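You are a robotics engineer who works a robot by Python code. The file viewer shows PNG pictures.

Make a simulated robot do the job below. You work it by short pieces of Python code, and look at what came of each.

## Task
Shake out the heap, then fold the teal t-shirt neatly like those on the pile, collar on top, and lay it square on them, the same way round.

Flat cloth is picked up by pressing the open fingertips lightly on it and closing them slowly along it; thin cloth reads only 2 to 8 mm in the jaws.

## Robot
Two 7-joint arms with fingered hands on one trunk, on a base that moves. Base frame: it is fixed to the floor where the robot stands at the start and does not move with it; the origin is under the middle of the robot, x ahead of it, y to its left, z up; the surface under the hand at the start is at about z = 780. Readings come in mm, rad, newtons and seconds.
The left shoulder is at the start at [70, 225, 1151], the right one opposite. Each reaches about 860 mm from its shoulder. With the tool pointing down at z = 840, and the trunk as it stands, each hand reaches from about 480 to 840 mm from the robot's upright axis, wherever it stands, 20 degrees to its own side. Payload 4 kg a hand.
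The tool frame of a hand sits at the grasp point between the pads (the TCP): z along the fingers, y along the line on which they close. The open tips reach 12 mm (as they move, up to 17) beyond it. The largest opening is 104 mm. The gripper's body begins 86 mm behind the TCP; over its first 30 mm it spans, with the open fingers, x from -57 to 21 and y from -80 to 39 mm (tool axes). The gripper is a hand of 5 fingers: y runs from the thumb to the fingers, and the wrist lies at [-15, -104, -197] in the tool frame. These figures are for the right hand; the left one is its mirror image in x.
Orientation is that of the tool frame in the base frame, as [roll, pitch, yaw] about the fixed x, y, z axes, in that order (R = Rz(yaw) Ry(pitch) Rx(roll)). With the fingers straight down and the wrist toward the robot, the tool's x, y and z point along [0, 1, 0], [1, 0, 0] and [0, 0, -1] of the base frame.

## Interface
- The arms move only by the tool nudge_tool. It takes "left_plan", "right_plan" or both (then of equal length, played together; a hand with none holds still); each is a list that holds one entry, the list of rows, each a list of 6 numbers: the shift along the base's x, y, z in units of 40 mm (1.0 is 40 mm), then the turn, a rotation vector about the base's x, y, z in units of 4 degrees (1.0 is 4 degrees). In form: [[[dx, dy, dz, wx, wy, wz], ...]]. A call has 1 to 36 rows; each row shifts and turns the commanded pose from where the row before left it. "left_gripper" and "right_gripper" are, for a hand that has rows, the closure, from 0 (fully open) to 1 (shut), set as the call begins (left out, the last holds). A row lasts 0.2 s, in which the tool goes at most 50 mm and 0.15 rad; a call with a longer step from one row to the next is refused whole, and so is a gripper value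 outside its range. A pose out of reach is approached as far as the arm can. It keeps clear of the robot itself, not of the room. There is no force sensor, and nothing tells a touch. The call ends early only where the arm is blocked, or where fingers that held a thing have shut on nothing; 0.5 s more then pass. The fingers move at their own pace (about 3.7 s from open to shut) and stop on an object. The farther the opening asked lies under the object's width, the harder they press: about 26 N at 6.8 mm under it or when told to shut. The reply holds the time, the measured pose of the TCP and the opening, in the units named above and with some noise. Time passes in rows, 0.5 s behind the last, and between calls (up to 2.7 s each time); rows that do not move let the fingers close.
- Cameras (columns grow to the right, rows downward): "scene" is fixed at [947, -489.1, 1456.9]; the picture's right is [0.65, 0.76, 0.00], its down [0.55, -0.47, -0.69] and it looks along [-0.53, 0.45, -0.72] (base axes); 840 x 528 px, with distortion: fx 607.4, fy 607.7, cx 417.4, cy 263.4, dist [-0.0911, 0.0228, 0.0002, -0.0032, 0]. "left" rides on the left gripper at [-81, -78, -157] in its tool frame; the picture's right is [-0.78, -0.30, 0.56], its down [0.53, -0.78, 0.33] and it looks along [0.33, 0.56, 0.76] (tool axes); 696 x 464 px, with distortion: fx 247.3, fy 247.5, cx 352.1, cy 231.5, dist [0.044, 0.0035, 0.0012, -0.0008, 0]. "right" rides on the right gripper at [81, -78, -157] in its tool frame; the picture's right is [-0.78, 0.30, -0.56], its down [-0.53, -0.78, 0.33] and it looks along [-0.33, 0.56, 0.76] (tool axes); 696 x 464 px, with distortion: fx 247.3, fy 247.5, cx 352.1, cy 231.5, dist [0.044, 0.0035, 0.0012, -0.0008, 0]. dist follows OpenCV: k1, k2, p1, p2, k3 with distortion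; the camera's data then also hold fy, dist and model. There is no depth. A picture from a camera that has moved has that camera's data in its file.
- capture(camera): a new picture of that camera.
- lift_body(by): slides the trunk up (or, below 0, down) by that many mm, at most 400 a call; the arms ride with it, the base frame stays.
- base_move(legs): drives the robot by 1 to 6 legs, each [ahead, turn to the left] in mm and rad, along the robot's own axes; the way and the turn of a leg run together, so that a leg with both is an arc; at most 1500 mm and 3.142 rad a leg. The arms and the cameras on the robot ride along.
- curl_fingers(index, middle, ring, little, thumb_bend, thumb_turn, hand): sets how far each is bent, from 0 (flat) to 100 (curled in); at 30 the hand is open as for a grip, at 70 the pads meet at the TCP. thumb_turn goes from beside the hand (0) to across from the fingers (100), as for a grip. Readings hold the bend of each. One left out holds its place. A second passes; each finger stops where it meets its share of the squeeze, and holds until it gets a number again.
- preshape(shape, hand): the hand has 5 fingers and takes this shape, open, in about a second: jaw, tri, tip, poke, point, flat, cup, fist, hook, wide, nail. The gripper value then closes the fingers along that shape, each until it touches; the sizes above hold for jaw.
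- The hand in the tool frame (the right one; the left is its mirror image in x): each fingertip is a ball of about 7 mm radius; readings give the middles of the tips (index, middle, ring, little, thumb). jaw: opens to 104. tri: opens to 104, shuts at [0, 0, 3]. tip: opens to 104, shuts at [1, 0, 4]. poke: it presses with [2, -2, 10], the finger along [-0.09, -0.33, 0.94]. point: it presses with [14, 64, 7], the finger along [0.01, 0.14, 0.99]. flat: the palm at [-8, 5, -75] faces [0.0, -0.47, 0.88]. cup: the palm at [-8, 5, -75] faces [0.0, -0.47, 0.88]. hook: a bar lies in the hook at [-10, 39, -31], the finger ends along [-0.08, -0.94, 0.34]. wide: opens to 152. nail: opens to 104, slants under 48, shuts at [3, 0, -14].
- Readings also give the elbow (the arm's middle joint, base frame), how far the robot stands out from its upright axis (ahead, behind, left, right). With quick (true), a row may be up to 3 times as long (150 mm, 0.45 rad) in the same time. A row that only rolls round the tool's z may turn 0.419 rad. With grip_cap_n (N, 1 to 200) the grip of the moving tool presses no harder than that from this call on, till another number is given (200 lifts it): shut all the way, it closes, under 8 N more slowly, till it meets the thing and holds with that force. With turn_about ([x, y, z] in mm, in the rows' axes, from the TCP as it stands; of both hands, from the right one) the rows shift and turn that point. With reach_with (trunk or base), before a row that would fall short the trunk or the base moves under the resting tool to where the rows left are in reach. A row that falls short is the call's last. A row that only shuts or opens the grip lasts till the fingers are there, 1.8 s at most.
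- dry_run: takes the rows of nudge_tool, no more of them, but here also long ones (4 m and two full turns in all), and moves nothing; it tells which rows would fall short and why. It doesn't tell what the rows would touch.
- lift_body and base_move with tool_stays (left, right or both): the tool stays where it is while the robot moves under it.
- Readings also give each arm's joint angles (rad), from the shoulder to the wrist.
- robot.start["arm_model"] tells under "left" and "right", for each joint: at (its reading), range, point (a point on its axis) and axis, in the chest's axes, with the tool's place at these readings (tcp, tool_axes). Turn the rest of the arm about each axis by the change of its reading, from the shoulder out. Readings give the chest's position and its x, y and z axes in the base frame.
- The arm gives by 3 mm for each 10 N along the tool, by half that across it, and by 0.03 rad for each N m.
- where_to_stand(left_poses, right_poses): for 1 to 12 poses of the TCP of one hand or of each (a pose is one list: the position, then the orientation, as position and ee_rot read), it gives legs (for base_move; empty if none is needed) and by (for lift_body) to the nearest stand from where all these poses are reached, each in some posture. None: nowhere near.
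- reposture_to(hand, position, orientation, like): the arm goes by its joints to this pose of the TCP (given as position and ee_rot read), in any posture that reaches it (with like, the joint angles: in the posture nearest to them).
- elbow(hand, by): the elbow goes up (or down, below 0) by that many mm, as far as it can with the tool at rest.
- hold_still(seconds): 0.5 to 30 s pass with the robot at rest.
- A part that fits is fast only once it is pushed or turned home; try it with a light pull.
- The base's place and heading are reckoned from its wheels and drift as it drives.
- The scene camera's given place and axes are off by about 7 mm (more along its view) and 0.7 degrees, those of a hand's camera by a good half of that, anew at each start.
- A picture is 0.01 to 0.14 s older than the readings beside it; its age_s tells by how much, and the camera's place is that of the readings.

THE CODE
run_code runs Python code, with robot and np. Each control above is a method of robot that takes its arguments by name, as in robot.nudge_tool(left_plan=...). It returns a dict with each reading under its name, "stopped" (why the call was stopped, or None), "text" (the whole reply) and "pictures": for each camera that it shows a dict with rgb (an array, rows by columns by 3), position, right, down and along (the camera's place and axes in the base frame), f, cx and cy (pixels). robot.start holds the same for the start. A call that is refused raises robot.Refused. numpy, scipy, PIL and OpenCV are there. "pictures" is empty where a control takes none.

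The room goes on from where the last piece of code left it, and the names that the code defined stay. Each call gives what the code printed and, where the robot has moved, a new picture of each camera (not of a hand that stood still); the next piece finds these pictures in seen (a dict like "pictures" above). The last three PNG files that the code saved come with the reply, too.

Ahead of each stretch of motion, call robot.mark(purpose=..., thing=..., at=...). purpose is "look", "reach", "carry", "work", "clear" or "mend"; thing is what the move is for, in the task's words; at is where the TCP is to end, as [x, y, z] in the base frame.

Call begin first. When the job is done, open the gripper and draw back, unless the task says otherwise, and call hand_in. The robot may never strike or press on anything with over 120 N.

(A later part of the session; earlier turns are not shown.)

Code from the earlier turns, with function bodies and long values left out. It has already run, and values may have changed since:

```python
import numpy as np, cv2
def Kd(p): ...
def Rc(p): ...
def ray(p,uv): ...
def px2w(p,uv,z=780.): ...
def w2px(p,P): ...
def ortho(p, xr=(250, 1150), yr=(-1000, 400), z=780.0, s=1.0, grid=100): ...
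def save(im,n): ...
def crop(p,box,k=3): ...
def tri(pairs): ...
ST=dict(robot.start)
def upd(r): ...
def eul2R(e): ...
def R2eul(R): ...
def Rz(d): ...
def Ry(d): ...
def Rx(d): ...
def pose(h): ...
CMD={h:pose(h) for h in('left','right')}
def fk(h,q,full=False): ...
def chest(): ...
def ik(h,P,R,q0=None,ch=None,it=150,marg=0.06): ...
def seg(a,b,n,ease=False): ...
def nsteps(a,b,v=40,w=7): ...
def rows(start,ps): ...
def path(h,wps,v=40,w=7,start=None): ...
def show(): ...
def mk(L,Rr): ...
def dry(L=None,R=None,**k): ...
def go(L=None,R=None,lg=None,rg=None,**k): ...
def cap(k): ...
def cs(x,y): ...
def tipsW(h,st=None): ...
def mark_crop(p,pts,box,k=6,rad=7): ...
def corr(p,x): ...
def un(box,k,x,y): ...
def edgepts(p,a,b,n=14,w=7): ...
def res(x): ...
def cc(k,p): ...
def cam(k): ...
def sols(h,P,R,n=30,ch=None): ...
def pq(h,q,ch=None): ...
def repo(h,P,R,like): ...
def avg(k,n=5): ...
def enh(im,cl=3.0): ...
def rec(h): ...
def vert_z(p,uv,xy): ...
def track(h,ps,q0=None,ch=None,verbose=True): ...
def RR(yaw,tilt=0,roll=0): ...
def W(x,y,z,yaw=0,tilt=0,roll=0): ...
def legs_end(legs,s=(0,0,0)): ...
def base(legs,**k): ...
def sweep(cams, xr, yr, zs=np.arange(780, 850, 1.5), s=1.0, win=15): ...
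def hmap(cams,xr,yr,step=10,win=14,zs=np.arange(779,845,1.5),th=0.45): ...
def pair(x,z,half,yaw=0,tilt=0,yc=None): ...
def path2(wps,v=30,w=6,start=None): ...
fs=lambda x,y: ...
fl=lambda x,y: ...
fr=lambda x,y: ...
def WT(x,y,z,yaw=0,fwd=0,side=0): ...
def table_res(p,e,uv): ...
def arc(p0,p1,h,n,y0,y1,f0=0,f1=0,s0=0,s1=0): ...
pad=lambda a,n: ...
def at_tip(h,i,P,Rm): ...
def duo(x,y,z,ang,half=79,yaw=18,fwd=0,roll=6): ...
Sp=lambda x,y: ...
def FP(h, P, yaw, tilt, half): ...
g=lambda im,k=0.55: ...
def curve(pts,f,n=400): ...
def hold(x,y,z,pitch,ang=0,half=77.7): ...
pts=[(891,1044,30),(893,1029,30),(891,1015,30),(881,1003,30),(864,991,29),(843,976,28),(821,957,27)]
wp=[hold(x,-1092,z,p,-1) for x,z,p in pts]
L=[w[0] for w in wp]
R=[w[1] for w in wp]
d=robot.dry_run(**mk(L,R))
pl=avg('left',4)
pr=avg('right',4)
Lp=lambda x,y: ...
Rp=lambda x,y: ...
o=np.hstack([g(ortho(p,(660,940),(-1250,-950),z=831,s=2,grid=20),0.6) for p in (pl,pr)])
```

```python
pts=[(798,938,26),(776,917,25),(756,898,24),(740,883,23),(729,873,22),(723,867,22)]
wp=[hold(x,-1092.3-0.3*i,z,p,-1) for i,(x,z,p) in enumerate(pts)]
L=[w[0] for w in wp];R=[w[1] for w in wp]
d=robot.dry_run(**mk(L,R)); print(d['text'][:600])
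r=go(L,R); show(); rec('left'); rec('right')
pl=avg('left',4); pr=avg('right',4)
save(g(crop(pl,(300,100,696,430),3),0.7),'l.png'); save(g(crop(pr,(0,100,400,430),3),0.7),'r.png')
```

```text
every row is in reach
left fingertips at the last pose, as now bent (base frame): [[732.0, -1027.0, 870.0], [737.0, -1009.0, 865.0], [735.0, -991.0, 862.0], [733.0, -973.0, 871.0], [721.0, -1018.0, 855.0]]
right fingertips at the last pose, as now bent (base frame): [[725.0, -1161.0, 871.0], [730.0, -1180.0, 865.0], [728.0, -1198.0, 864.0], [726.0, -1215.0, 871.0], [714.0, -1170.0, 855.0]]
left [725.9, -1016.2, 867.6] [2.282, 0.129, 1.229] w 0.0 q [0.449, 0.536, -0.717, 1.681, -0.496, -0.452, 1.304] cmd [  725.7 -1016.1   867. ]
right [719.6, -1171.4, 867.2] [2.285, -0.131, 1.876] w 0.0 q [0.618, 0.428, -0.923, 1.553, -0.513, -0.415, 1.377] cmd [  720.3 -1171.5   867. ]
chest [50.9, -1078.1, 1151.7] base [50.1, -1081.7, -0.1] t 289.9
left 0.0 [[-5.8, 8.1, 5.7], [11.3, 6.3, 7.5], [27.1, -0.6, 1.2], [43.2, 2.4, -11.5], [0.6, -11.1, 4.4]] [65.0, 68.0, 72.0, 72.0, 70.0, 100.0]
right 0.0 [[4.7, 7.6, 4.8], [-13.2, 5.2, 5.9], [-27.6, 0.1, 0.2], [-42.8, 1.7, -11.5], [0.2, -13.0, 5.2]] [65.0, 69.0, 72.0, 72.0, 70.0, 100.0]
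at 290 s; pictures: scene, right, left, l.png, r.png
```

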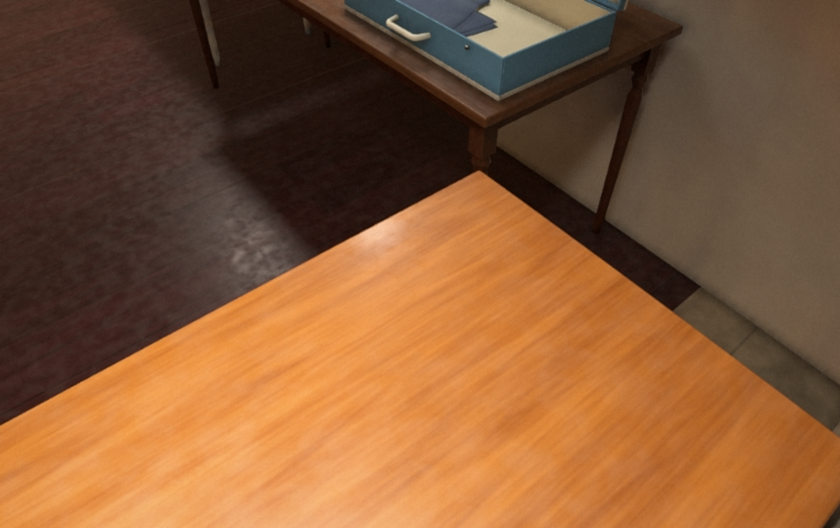

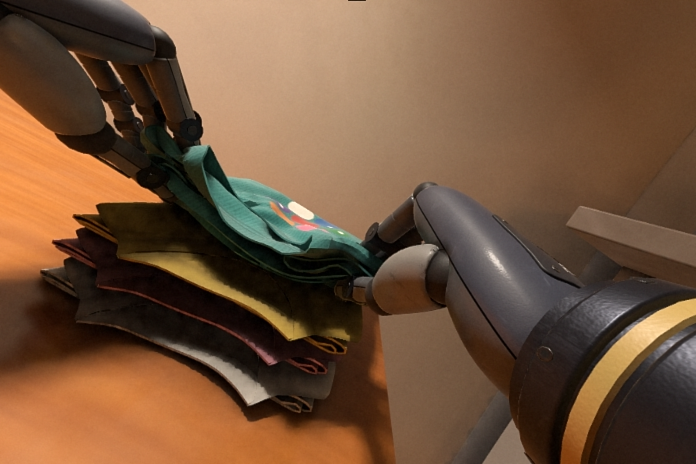

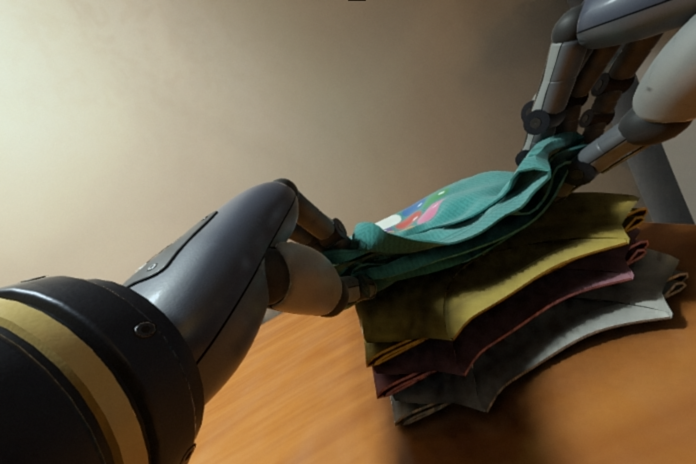

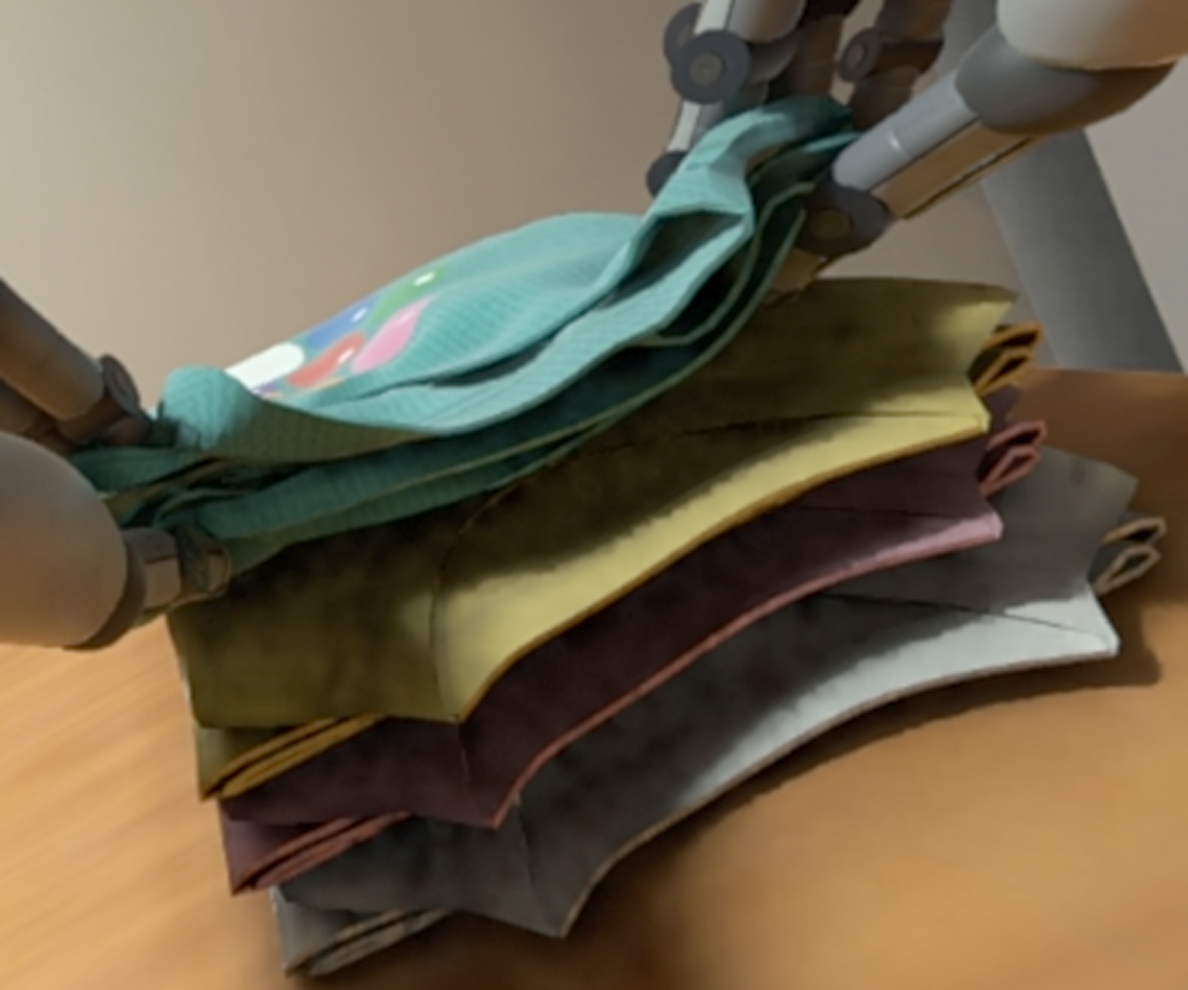

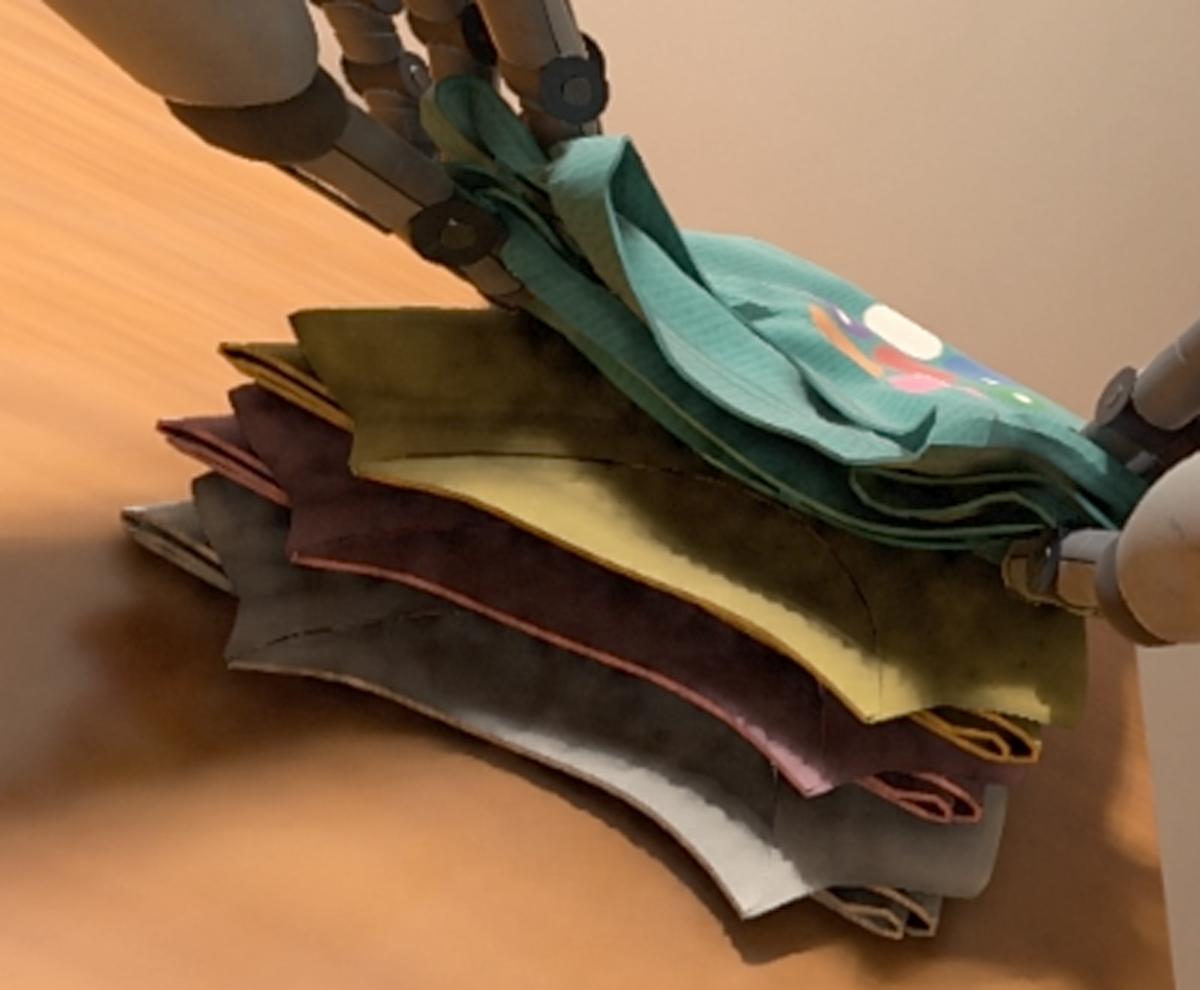

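```python
Lp=lambda x,y:(300+(x+.5)/3-.5,100+(y+.5)/3-.5); Rp=lambda x,y:((x+.5)/3-.5,100+(y+.5)/3-.5)
for k,(a,b) in {'y neckL':((458,720),(353,470)),'y neckR':((988,428),(872,722)),'y shL':((198,725),(291,317)),'y shR':((1017,293),(1075,722)),'y hemL':((203,798),(220,347)),'y hemR':((1040,327),(1038,757)),
 't green':((425,280),(1020,399)),'t blue':((358,316),(990,381)),'t neckR':((752,215),(932,408)),'t neckL':((200,370),(625,138)),'t shR':((845,110),(1150,490))}.items():
    X,e=tri([(pl,Lp(*a)),(pr,Rp(*b))]); print(k,np.round(X),e)
```

```text
y neckL [  667. -1046.   830.] [array([0.3, 0.6]), array([ 0.5, -0.4])]
y neckR [  671. -1153.   829.] [array([-0., -0.]), array([-0.,  0.])]
y shL [  693. -1002.   837.] [array([0.4, 0.9]), array([ 0.8, -0.7])]
y shR [  697. -1195.   834.] [array([-1.1, -1. ]), array([-0.6,  1.1])]
y hemL [ 688. -996.  827.] [array([0.1, 0.2]), array([ 0.2, -0.1])]
y hemR [  691. -1190.   828.] [array([1. , 0.8]), array([ 0.4, -0.9])]
t green [  836. -1145.   874.] [array([-0.2, -0.3]), array([-0.2,  0.3])]
t blue [  878. -1127.   868.] [array([-0.2, -0.4]), array([-0.2,  0.4])]
t neckR [  674. -1133.   886.] [array([-3.8, -6.5]), array([-3.7,  5.5])]
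t neckL [  708. -1039.   903.] [array([-0.9, -1.8]), array([-1. ,  1.7])]
t shR [  704. -1184.   887.] [array([-2.8, -5.2]), array([-2.8,  4.5])]
at 290 s; pictures: none, as the robot has not moved
```

```python
out={}
for h,s in (('left',1),('right',-1)):
    P,Rm=CMD[h]; ty=Rm[:,1]
    a=(P+ty*16+np.array([-3,0,-4.]),Rm)
    b=(a[0]+np.array([-52,s*10,0.]),Rm)
    ps_=seg(CMD[h],a,7)+seg(a,b,6)
    out[h]=ps_
    print(h,np.round(a[0]+Rm@[0,-29,3]),np.round(a[0]+Rm@[0,28,4]),np.round(b[0]+Rm@[0,-29,3]),np.round(b[0]+Rm@[15*s,-104,-197]))
L2,R2=path2([(W(655,-990,925,-24,32),W(650,-1200,925,22,32)),(W(650,-975,985,-28,12),W(645,-1215,985,26,12))],v=22,w=5,start=(out['left'][-1],out['right'][-1]))
L=out['left']+L2; R=out['right']+R2
d=robot.dry_run(**mk(L,R)); print(len(L),d['text'][:30])
if d['text'].startswith('every'):
    robot.mark(purpose='clear',thing='teal t-shirt on the pile: let go and draw back',at=[645,-1215,985])
    r=go(L,R,lg=0.6,rg=0.6); show()
    pl=avg('left',4); pr=avg('right',4)
    o=np.hstack([g(ortho(p,(630,960),(-1245,-950),z=858,s=2,grid=50),0.8) for p in (pl,pr)]); save(o,'o.png')
```

```text
left [  716. -1015.   851.] [  754. -1023.   893.] [  664. -1005.   851.] [ 484. -915.  923.]
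right [  711. -1172.   851.] [  749. -1166.   893.] [  659. -1182.   851.] [  475. -1266.   923.]
22 every row is in reach
left fin
left [650.0, -975.5, 984.8] [2.932, 0.0, 1.079] w 41.3 q [1.126, 0.86, -0.993, 1.958, 0.911, -1.168, 0.611] cmd [ 650. -975.  985.]
right [644.8, -1215.6, 984.4] [2.932, 0.002, 2.026] w 41.5 q [1.395, 0.721, -1.332, 1.824, 1.0, -0.993, 0.635] cmd [  645. -1215.   985.]
chest [50.9, -1078.1, 1151.8] base [50.0, -1081.7, -0.1] t 294.8
at 295 s; pictures: scene, right, left, o.png
```

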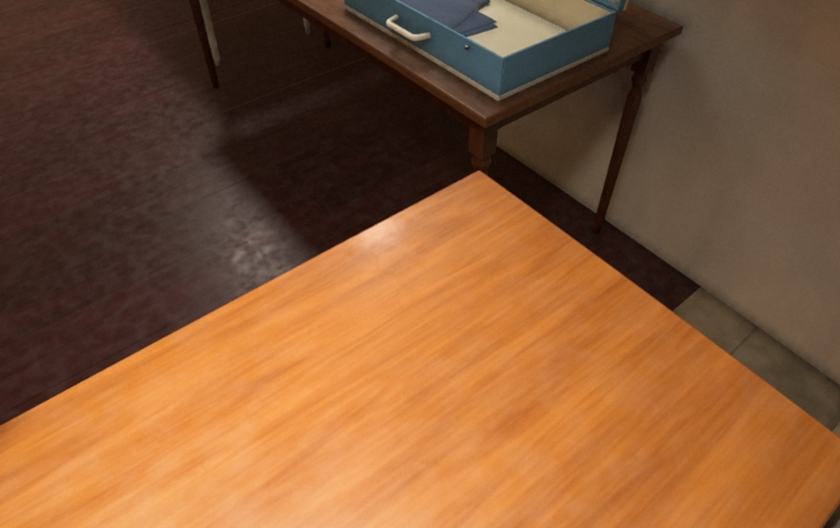

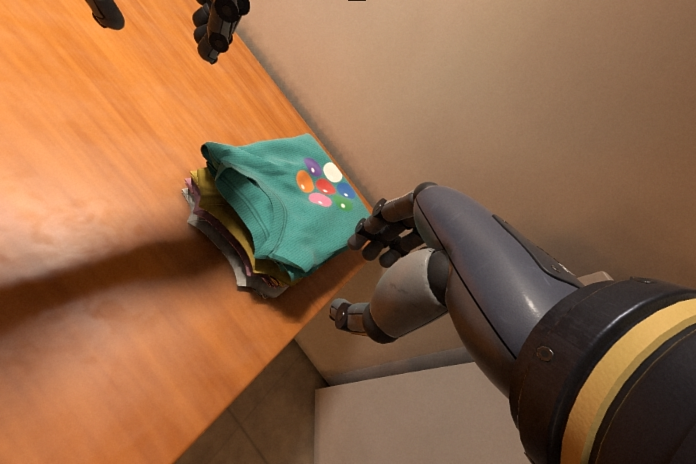

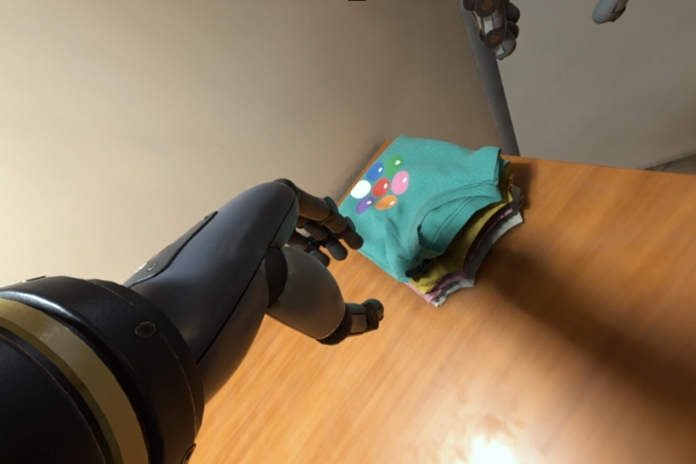

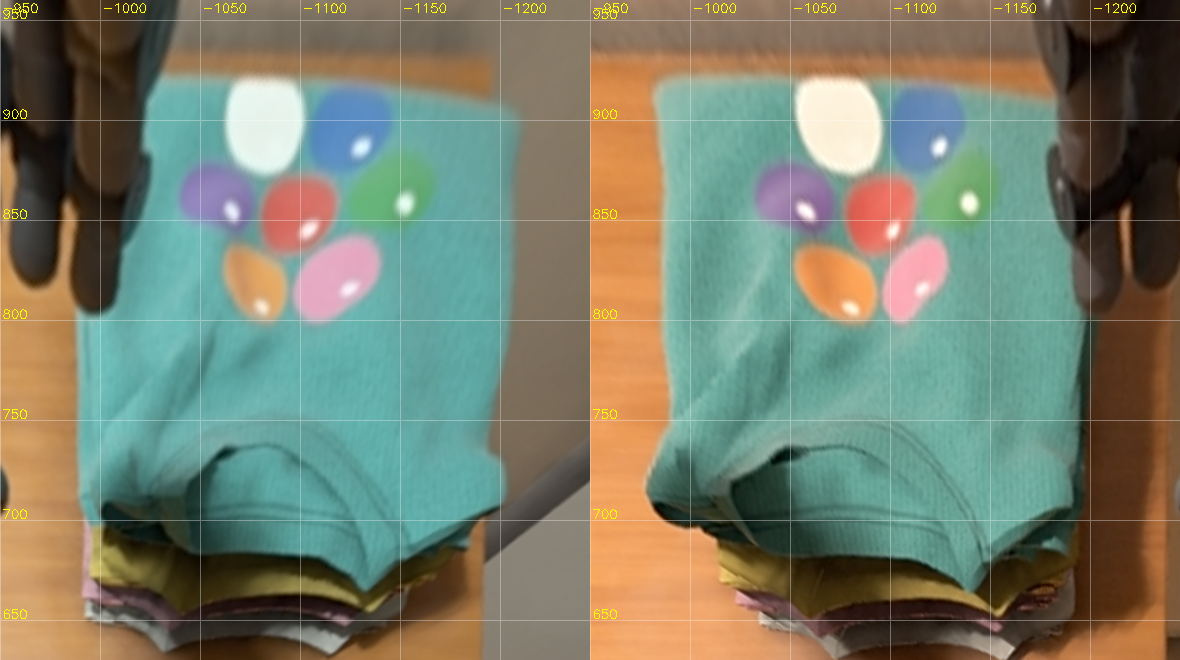

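```python
pl=avg('left',6); pr=avg('right',6)
save(g(crop(pl,(335,125,535,315),6),0.7),'l.png'); save(g(crop(pr,(170,120,380,310),5.6),0.7),'r.png')
H,Q=hmap([pl,pr],(660,920),(-1210,-980),step=10,zs=np.arange(825,900,1.5),th=0.55)
```

```text
-980 -990 -1000 -1010 -1020 -1030 -1040 -1050 -1060 -1070 -1080 -1090 -1100 -1110 -1120 -1130 -1140 -1150 -1160 -1170 -1180 -1190 -1200 -1210
920   98    .    .    .    .    .   78   84   86   84   82   87   92   82   78   81   81   76   74   69   69    .    .    .
910   84   82    .    .   48   82   82   90   90   88   87   90   90   86   84   86   86   81   76   75   75    .    .   57
900   86   84   80    .  102   80   88   93   93   92   88   90   90   88   87   88   88   86   86   82   81    .    .   63
890   78   80   82    .    .   96   94   92   93   93   90   88   87   87   86   88   88   88   90   87   86    .    .    .
880   80   81   81    .    .  102  102   88   88   88   84   82   84   84   86   87   88   88   93   93   92    .    .    .
870   72   82   84   69   45  108  110   86   86   86   84   82   81   82   86   86   87  102  100   99   99    .  100    .
860   70   70   87   70   46  114  116   87   87   86   84   82   82   84   86   87   90  110  106  105  104  105  105   81
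850   70   66   68   74    .  118   88   88   88   87   82   81   81   86   86   92   94   94  112  105  106    .    .    .
840   69   60   70  118  118  118   87   88   88   87   81   81   81   82   86   93   94   94   94  106  110    .   93    .
830   66   63   63  118  118  118   88   90   88   84   80   80   81   81   84   93   93   93   94  106  110   96   96    .
820   45   68   69  118    .  118   92   92   88   84   81   80   80   84   87   92   94   93   93  106   96   98   98   78
810   45    .  110    .  118  118   92   92   88   84   80   78   78   87   88   92   92   90    .  105   96   96    .   81
800   46    .  108  108  116   80   92   90   88   80   78   78   80   88   88   88    .   92    .   92   94   94    .   84
790   81   81  108  106  110   86   92   87   87   81   80   76   75   84   90   92   93   93    .   90   92   87   87   87
780   80   80   57  106   87   92   92   87   87   82   80   76   78   87   90    .    .    .    .   90   88   87   87   87
770   78   78   87   90   90   93   93   86   84   81   78   78    .   81   87   92   93   92   88  106   87   87   87   87
760   78   78   69   92   92   93   84   82   82   76   78   80   80   45   45   90   92   88   88   87   80   84   86   84
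750   80   78   76   92   93   86   82   82   82   80   81   87   86   82   81   90   90   88   87   86   81   78   78   78
740   58   57   60   93   93   86   87   88   90   86  118   87   87   84   84   52   90   90   88   87   68   78   78   80
730    .    .    .   96   92   88   92   94   94   90   87   87   87   86   84   84   88   90   88   87   80    .   82   82
720    .    .   98  100   98   93   96   96   94   90   86   86   87   84   84   84   52   90   88   90   86    .    .   86
710   70   96   99  102   98  100   99   96   93   45   52   52   54   84   84   84   84   90   81   93   93   93   92    .
700    .  100  100   99   98  105  104   45   50   46   45   69   69   69   80   81   84   86   90   90   88   92    .    .
690    .  100  100   62   56   52  105   51   50   56   45   45   84   80   75   81   84   86   84   86   84   78   75    .
680    .  100    .   45   60   56   87   69   45   45   45   98   92   75   72   69   75   76   80   84    .    .   54    .
670    .    .   86    .   81   64    .   45   45   88   96  104   90   76   66   57   54   70   66  111  111    .    .    .
660    .    .   93   94    .    .    .    .    .    .  110  112   99   45   45   45    .    .   68   70   74   86    .    .
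at 295 s; pictures: l.png, r.png
```

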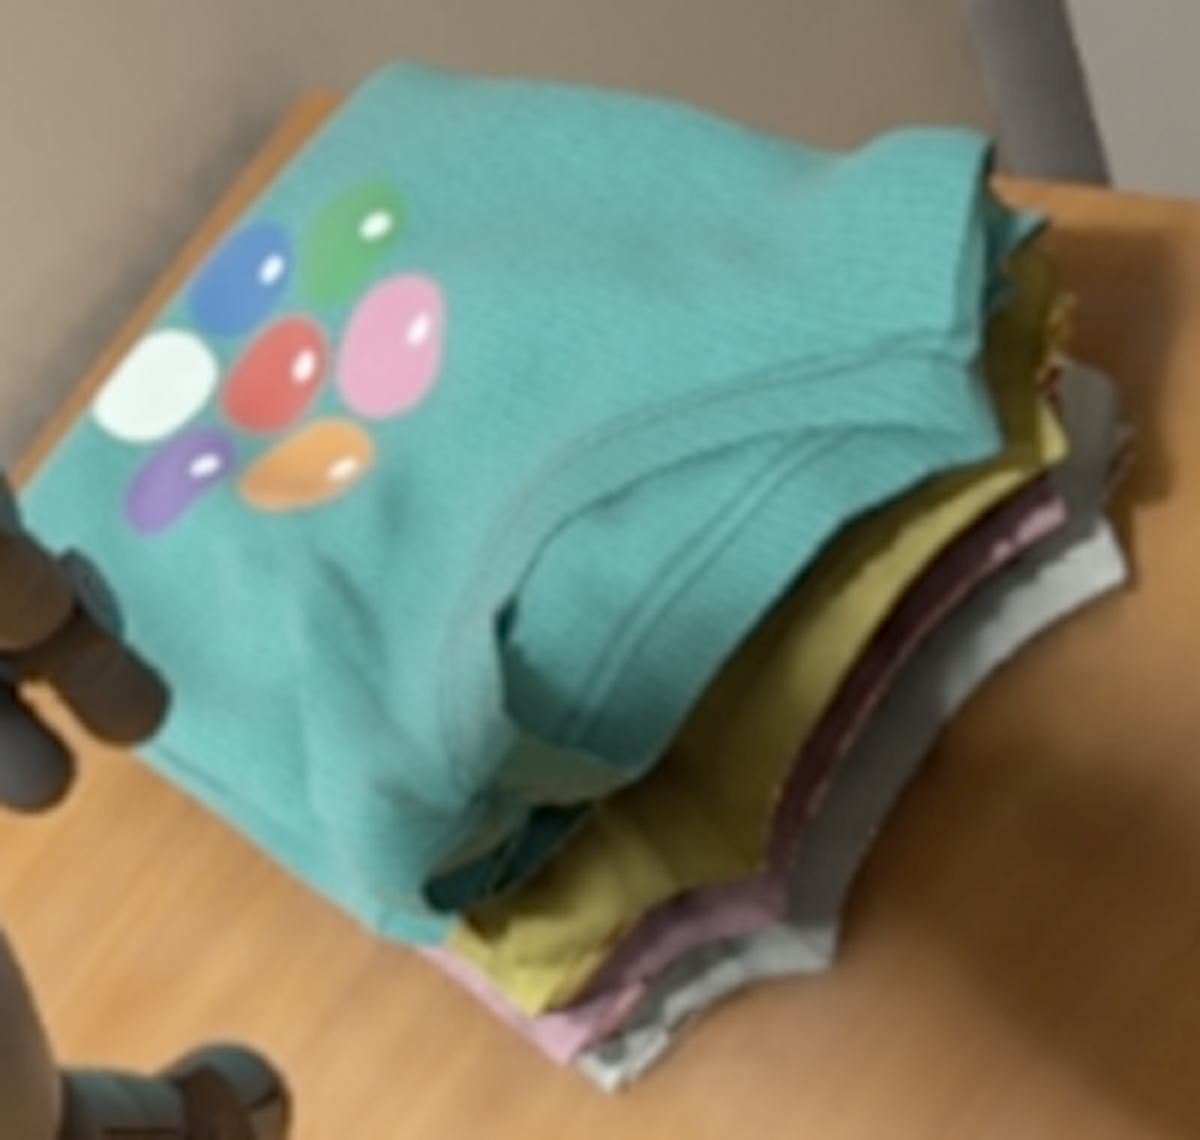

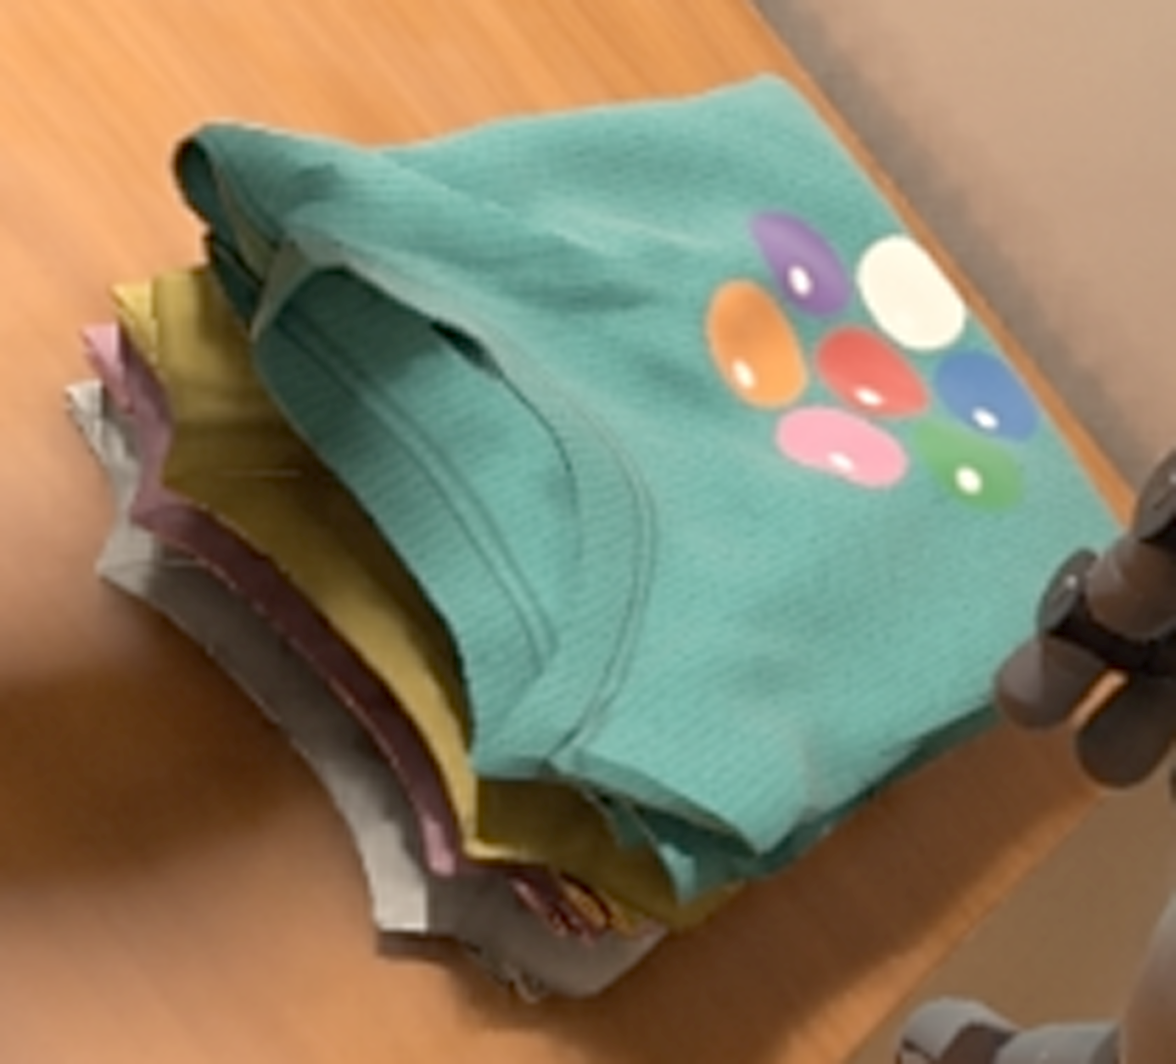

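```python
Lp=lambda x,y:(335+(x+.5)/6-.5,125+(y+.5)/6-.5); Rp=lambda x,y:(170+(x+.5)/5.6-.5,120+(y+.5)/5.6-.5)
for k,(a,b) in {'t hemR':((1046,217),(682,902)),'t shR':((990,147),(760,852)),'t neckR':((998,448),(476,778)),'t shL':((425,890),(185,148)),'t hemL':((440,945),(208,238)),
 'neckL low':((635,778),(256,345)),'neckL top':((520,735),(325,266)),'neckL seam':((490,795),(290,240)),'front collar':((500,625),(450,325)),
 'green':((375,224),(968,481)),'blue':((272,268),(985,418)),'red':((303,366),(868,396)),'pink':((419,328),(840,461)),'orange':((343,468),(743,375)),'purple':((205,465),(798,281)),
 'y neckR':((1063,457),(468,852)),'y hemL':((535,1010),(113,288)),'y neckL':((762,878),(162,487)),'g neckR':((1125,578),(380,928)),'g neckL':((832,965),(98,570))}.items():
    X,e=tri([(pl,Lp(*a)),(pr,Rp(*b))]); print(k,np.round(X),e)
```

```text
t hemR [  689. -1188.   851.] [array([0.9, 0.5]), array([ 0.8, -0.6])]
t shR [  699. -1190.   869.] [array([-0.2, -0.1]), array([-0.1,  0.1])]
t neckR [  672. -1140.   845.] [array([0.4, 0.2]), array([ 0.3, -0.2])]
t shL [  689. -1002.   882.] [array([1. , 0.8]), array([ 1.1, -0.6])]
t hemL [ 708. -995.  841.] [array([0.5, 0.4]), array([ 0.6, -0.3])]
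neckL low [  678. -1042.   870.] [array([-0.7, -0.5]), array([-0.8,  0.4])]
neckL top [  694. -1036.   884.] [array([-0.5, -0.4]), array([-0.5,  0.3])]
neckL seam [  696. -1024.   877.] [array([-0.5, -0.4]), array([-0.6,  0.3])]
front collar [  714. -1055.   881.] [array([0.4, 0.3]), array([ 0.4, -0.3])]
green [  838. -1143.   874.] [array([0.2, 0.1]), array([ 0.2, -0.1])]
blue [  875. -1126.   866.] [array([-0., -0.]), array([-0.,  0.])]
red [  841. -1102.   862.] [array([0.1, 0.1]), array([ 0.1, -0.1])]
pink [  802. -1119.   870.] [array([0.1, 0.1]), array([ 0.1, -0.1])]
orange [  806. -1081.   858.] [array([0.1, 0.1]), array([ 0.1, -0.1])]
purple [  841. -1063.   868.] [array([0.1, 0.1]), array([ 0.1, -0.1])]
y neckR [  669. -1150.   828.] [array([0.3, 0.2]), array([ 0.3, -0.2])]
y hemL [ 687. -996.  830.] [array([0.6, 0.5]), array([ 0.7, -0.3])]
y neckL [  667. -1045.   827.] [array([0.2, 0.2]), array([ 0.3, -0.1])]
g neckR [  663. -1148.   787.] [array([0.4, 0.2]), array([ 0.4, -0.3])]
g neckL [  662. -1042.   791.] [array([0.3, 0.2]), array([ 0.4, -0.2])]
at 295 s; pictures: none, as the robot has not moved
```

```python
def pp_(dx,dy,z,zr=None):
    return (FP('left',(700+dx,-1027+dy,z),-22,14,28),FP('right',(708+dx,-1168-dy*0.3,zr or z),22,14,28))
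L,R=path2([pp_(8,-3,915,905)],v=20,w=5)
for w in (pp_(6,-2,897,889),pp_(3,0,883,877),pp_(0,2,871,866),pp_(-2,4,862,859),pp_(-3,5,857,856),pp_(-3,5,857,856),pp_(-3,5,857,856),pp_(-4,5,868,867),pp_(-5,6,884,883),pp_(-8,8,904,903)):
    L.append(w[0]);R.append(w[1])
k=len(L)
print(np.round(L[k-4][0]+np.array(ST['left_fingertips'])@L[k-4][1].T)); print(np.round(R[k-4][0]+np.array(ST['right_fingertips'])@R[k-4][1].T))
L2,R2=path2([(W(635,-975,990,-28,12),W(630,-1215,990,26,12))],v=25,w=5,start=(L[-1],R[-1]))
L+=L2;R+=R2
d=robot.dry_run(**mk(L,R)); print(len(L),d['text'][:30])
PL_C,PR_C=pl,pr
if d['text'].startswith('every'):
    robot.mark(purpose='work',thing='teal t-shirt on the pile: pat the shoulder corners flat',at=[680,-1180,866])
    r=go(L[:k-3],R[:k-3]); show()
    pa=cam('left'); pb=cam('right')
    robot.mark(purpose='clear',thing='teal t-shirt on the pile: draw back',at=[630,-1215,990])
    r=go(L[k-3:],R[k-3:]); show()
    pl=avg('left',6); pr=avg('right',6)
    save(np.hstack([g(pa['rgb'][60:380,280:660],0.7),g(pb['rgb'][60:380,60:440],0.7)]),'p.png')
    save(g(crop(pl,(325,115,525,305),6),0.7),'l.png'); save(g(crop(pr,(180,115,390,305),5.6),0.7),'r.png')
```

```text
[[  695. -1027.   857.]
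 [  701. -1012.   856.]
 [  707.  -996.   860.]
 [  712.  -981.   873.]
 [  646. -1001.   844.]]
[[  703. -1163.   856.]
 [  709. -1179.   855.]
 [  714. -1195.   860.]
 [  721. -1210.   872.]
 [  655. -1191.   844.]]
21 every row is in reach
left fin
left [670.4, -1012.3, 855.6] [2.894, -0.003, 1.189] w 41.5 q [0.904, 0.707, -1.107, 1.82, 0.469, -1.011, 0.834] cmd [  670.9 -1011.5   854.1]
right [678.4, -1180.2, 854.6] [2.892, -0.005, 1.954] w 43.2 q [1.157, 0.557, -1.401, 1.623, 0.613, -0.819, 0.822] cmd [  678.9 -1180.    853.1]
chest [50.3, -1078.2, 1152.3] base [50.1, -1081.7, -0.1] t 297.6
left [634.4, -975.1, 989.8] [2.932, 0.0, 1.08] w 41.0 q [1.127, 0.887, -0.988, 2.019, 0.913, -1.19, 0.648] cmd [ 635. -975.  990.]
right [629.2, -1215.9, 990.3] [2.932, -0.002, 2.027] w 41.8 q [1.389, 0.747, -1.311, 1.885, 0.997, -1.023, 0.661] cmd [  630. -1215.   990.]
chest [50.7, -1078.3, 1151.6] base [50.1, -1081.7, -0.1] t 299.7
at 300 s; pictures: scene, right, left, p.png, l.png, r.png
```

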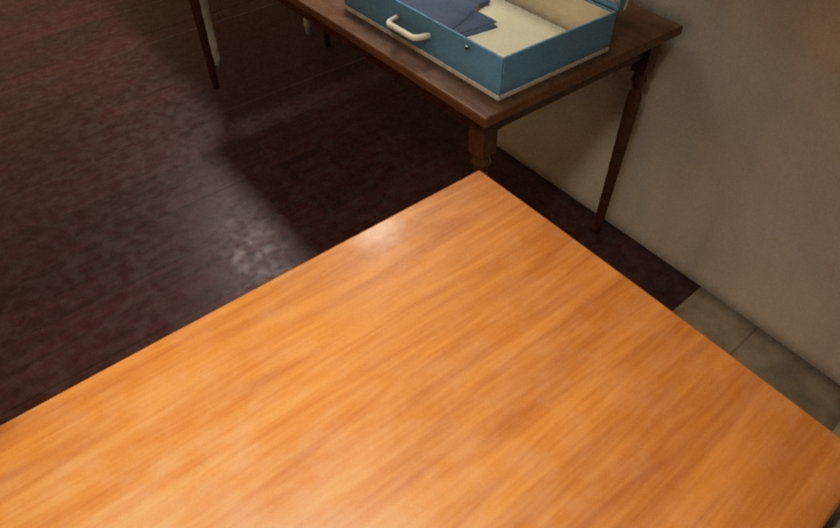

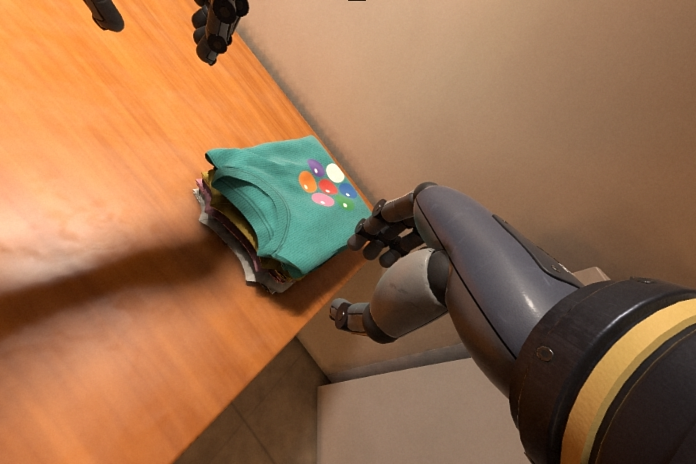

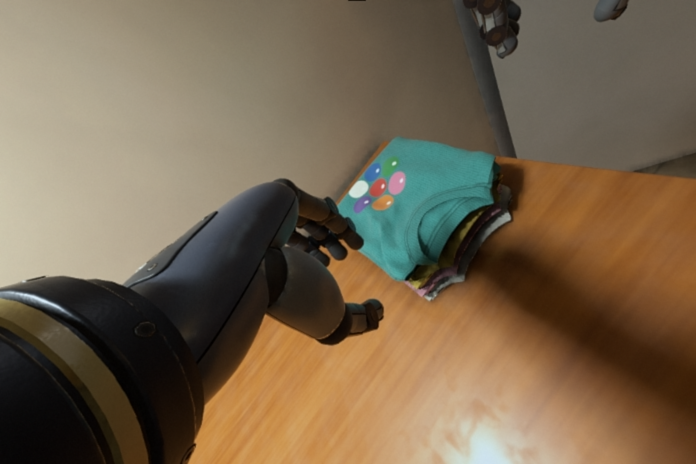

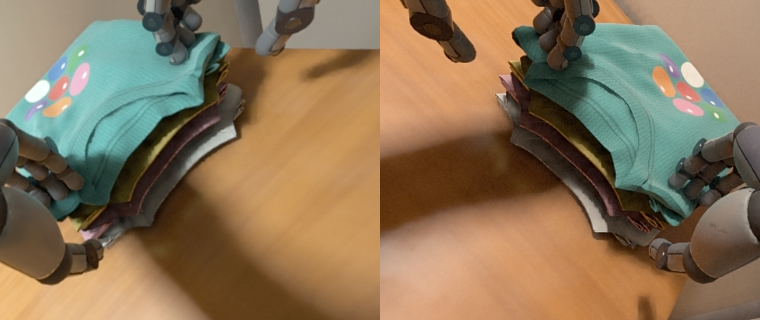

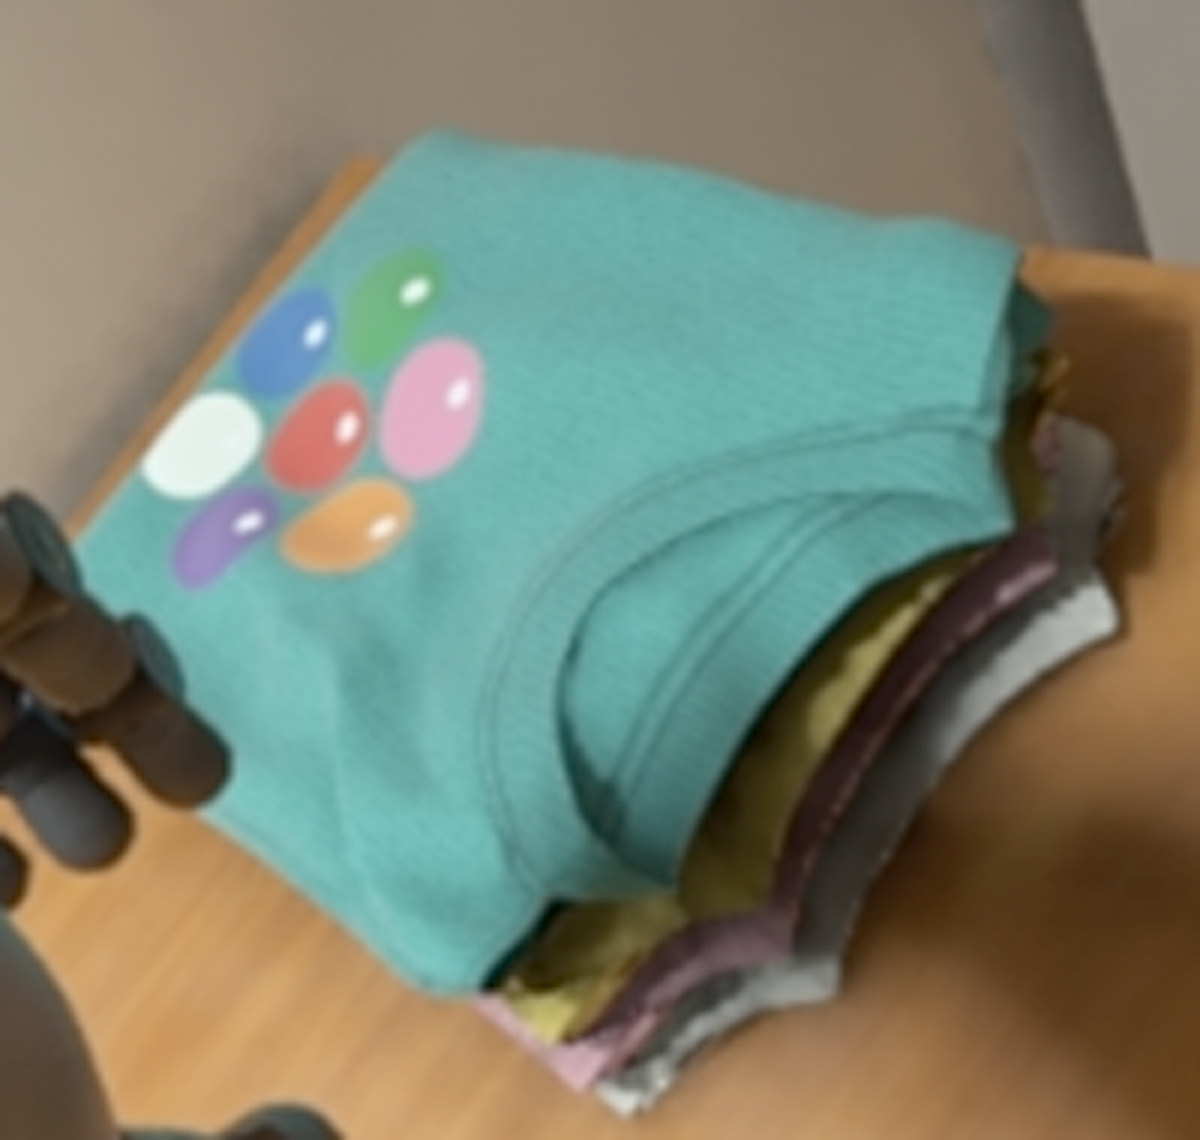

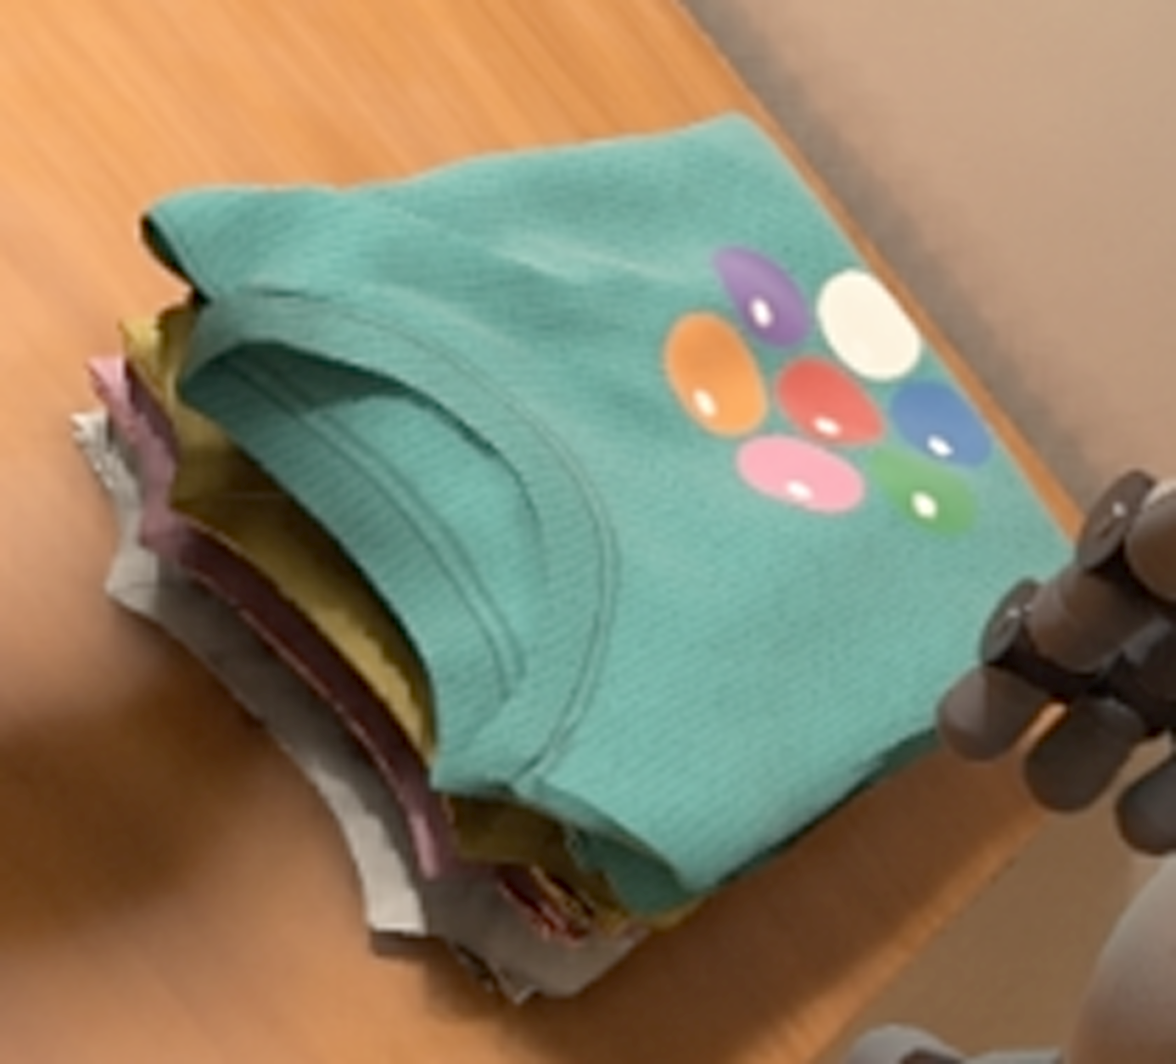

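```python
Lp=lambda x,y:(325+(x+.5)/6-.5,115+(y+.5)/6-.5); Rp=lambda x,y:(180+(x+.5)/5.6-.5,115+(y+.5)/5.6-.5)
for k,(a,b) in {'t hemR':((1050,315),(640,915)),'t shR':((1020,250),(695,885)),'t neckR':((1012,528),(432,785)),'t shL':((480,990),(143,218)),'t neckL':((675,885),(180,390)),
 'green':((415,290),(924,504)),'blue':((315,333),(939,444)),'red':((347,427),(827,425)),'pink':((458,394),(798,488)),'orange':((383,527),(705,402)),'purple':((249,522),(762,312)),
 'y hemL':((548,1038),(121,322)),'g neckR':((1120,630),(372,928)),'g neckL':((838,995),(107,590))}.items():
    X,e=tri([(pl,Lp(*a)),(pr,Rp(*b))]); print(k,np.round(X),e)
o=np.hstack([g(ortho(p,(630,960),(-1245,-950),z=858,s=2,grid=50),0.8) for p in (pl,pr)]); save(o,'o.png')
H,Q=hmap([pl,pr],(680,910),(-1200,-990),step=15,zs=np.arange(835,895,1.5),th=0.55)
```

```text
t hemR [  688. -1187.   842.] [array([0.7, 0.4]), array([ 0.6, -0.5])]
t shR [  693. -1190.   859.] [array([0.4, 0.2]), array([ 0.4, -0.3])]
t neckR [  665. -1135.   845.] [array([0.2, 0.1]), array([ 0.2, -0.1])]
t shL [ 686. -995.  865.] [array([0.4, 0.3]), array([ 0.4, -0.2])]
t neckL [  668. -1035.   859.] [array([0.1, 0.1]), array([ 0.1, -0.1])]
green [  835. -1142.   874.] [array([0., 0.]), array([ 0., -0.])]
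blue [  873. -1126.   866.] [array([-0., -0.]), array([-0.,  0.])]
red [  838. -1102.   861.] [array([0., 0.]), array([ 0., -0.])]
pink [  800. -1118.   868.] [array([0.1, 0. ]), array([ 0.1, -0. ])]
orange [  802. -1080.   859.] [array([0., 0.]), array([ 0., -0.])]
purple [  840. -1063.   868.] [array([-0., -0.]), array([-0.,  0.])]
y hemL [ 689. -996.  829.] [array([0.7, 0.6]), array([ 0.8, -0.4])]
g neckR [  662. -1148.   787.] [array([0.1, 0.1]), array([ 0.1, -0.1])]
g neckL [  662. -1043.   791.] [array([0.1, 0.1]), array([ 0.2, -0.1])]
    -990 -1005 -1020 -1035 -1050 -1065 -1080 -1095 -1110 -1125 -1140 -1155 -1170 -1185 -1200
910    .    .    .   82   90   88   80   88   85   80   82   79   74    .    .
895   82    .   80   92   91   91   88   88   88   86   88   88   84   61    .
880   76    .    .  102   88   90   84   84   84   85   88   96   91    .    .
865   80    .    .  110   86   85   85   80   84   84   86  103  100  103   97
850   68   72    .   86   88   88   82   80   85   86   92  112  102  106  106
835   60   74    .   85   90   86   79   80   80   88   94   94  106    .    .
820   64   70   62    .   91   85   79   79   82   90   92   92  109   78   96
805    .   74    .   90   91   86   79   78   86   88   92    .  106   96   97
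790    .  109  114   92   91   79   79   78   88   88    .    .   90   94    .
775   80  106  110   92   85   82   79   78    .  109    .   88  104   86   88
760   79   88   91   94   85   84   78    .   72   88   92   88   86   85   85
745   78    .   92   86   85   82   82   85   84    .   90   88   86   80   80
730   82   56   56   88   86   84   80   90   85   85    .   88   88   79   79
715   84   90   91   90   88   85   80   86   84   84   84    .   88   82   82
700   86   88   88   88   86   56   55   61   60   80   82   80   79   80   80
685   85   88   84   90   66   58   55   80   74   78   80   82   80   76    .
at 300 s; pictures: o.png
```

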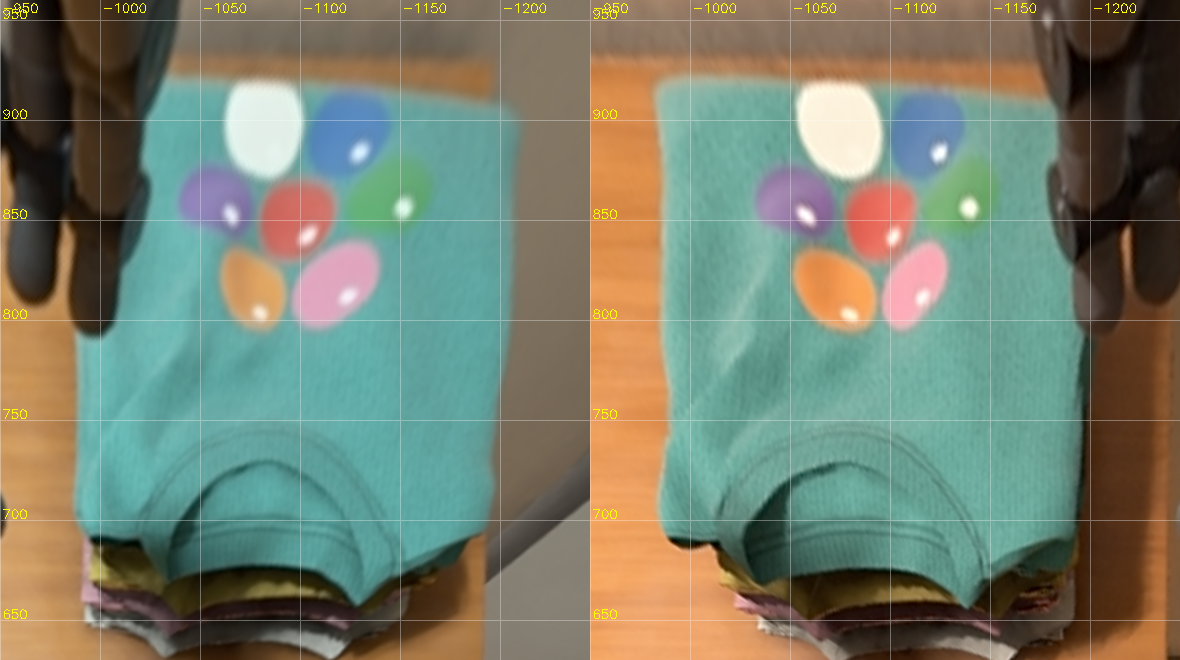

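```python
L,R=path2([(W(545,-950,1020,-28,14),W(535,-1245,1020,24,14))],v=10,w=4)
d=robot.dry_run(**mk(L,R)); print(len(L),d['text'][:30])
if d['text'].startswith('every'):
    robot.mark(purpose='clear',thing='hands clear of the pile',at=[535,-1245,1020])
    r=go(L,R,lg=0.0,rg=0.0); show()
    pl=avg('left',4); pr=avg('right',4)
    save(np.hstack([g(ortho(p,(630,960),(-1245,-950),z=858,s=2,grid=50),0.8) for p in (pl,pr)]),'o.png')
```

```text
11 every row is in reach
left fin
left [544.6, -950.0, 1019.6] [2.899, -0.002, 1.082] w 97.4 q [1.117, 1.105, -0.918, 2.363, 0.969, -1.246, 0.808] cmd [ 545. -950. 1020.]
right [534.8, -1245.1, 1020.0] [2.897, -0.003, 1.987] w 94.8 q [1.41, 0.99, -1.26, 2.265, 0.986, -1.117, 0.845] cmd [  535. -1245.  1020.]
chest [50.6, -1078.2, 1151.4] base [50.1, -1081.7, -0.1] t 302.4
at 303 s; pictures: scene, right, left, o.png
```

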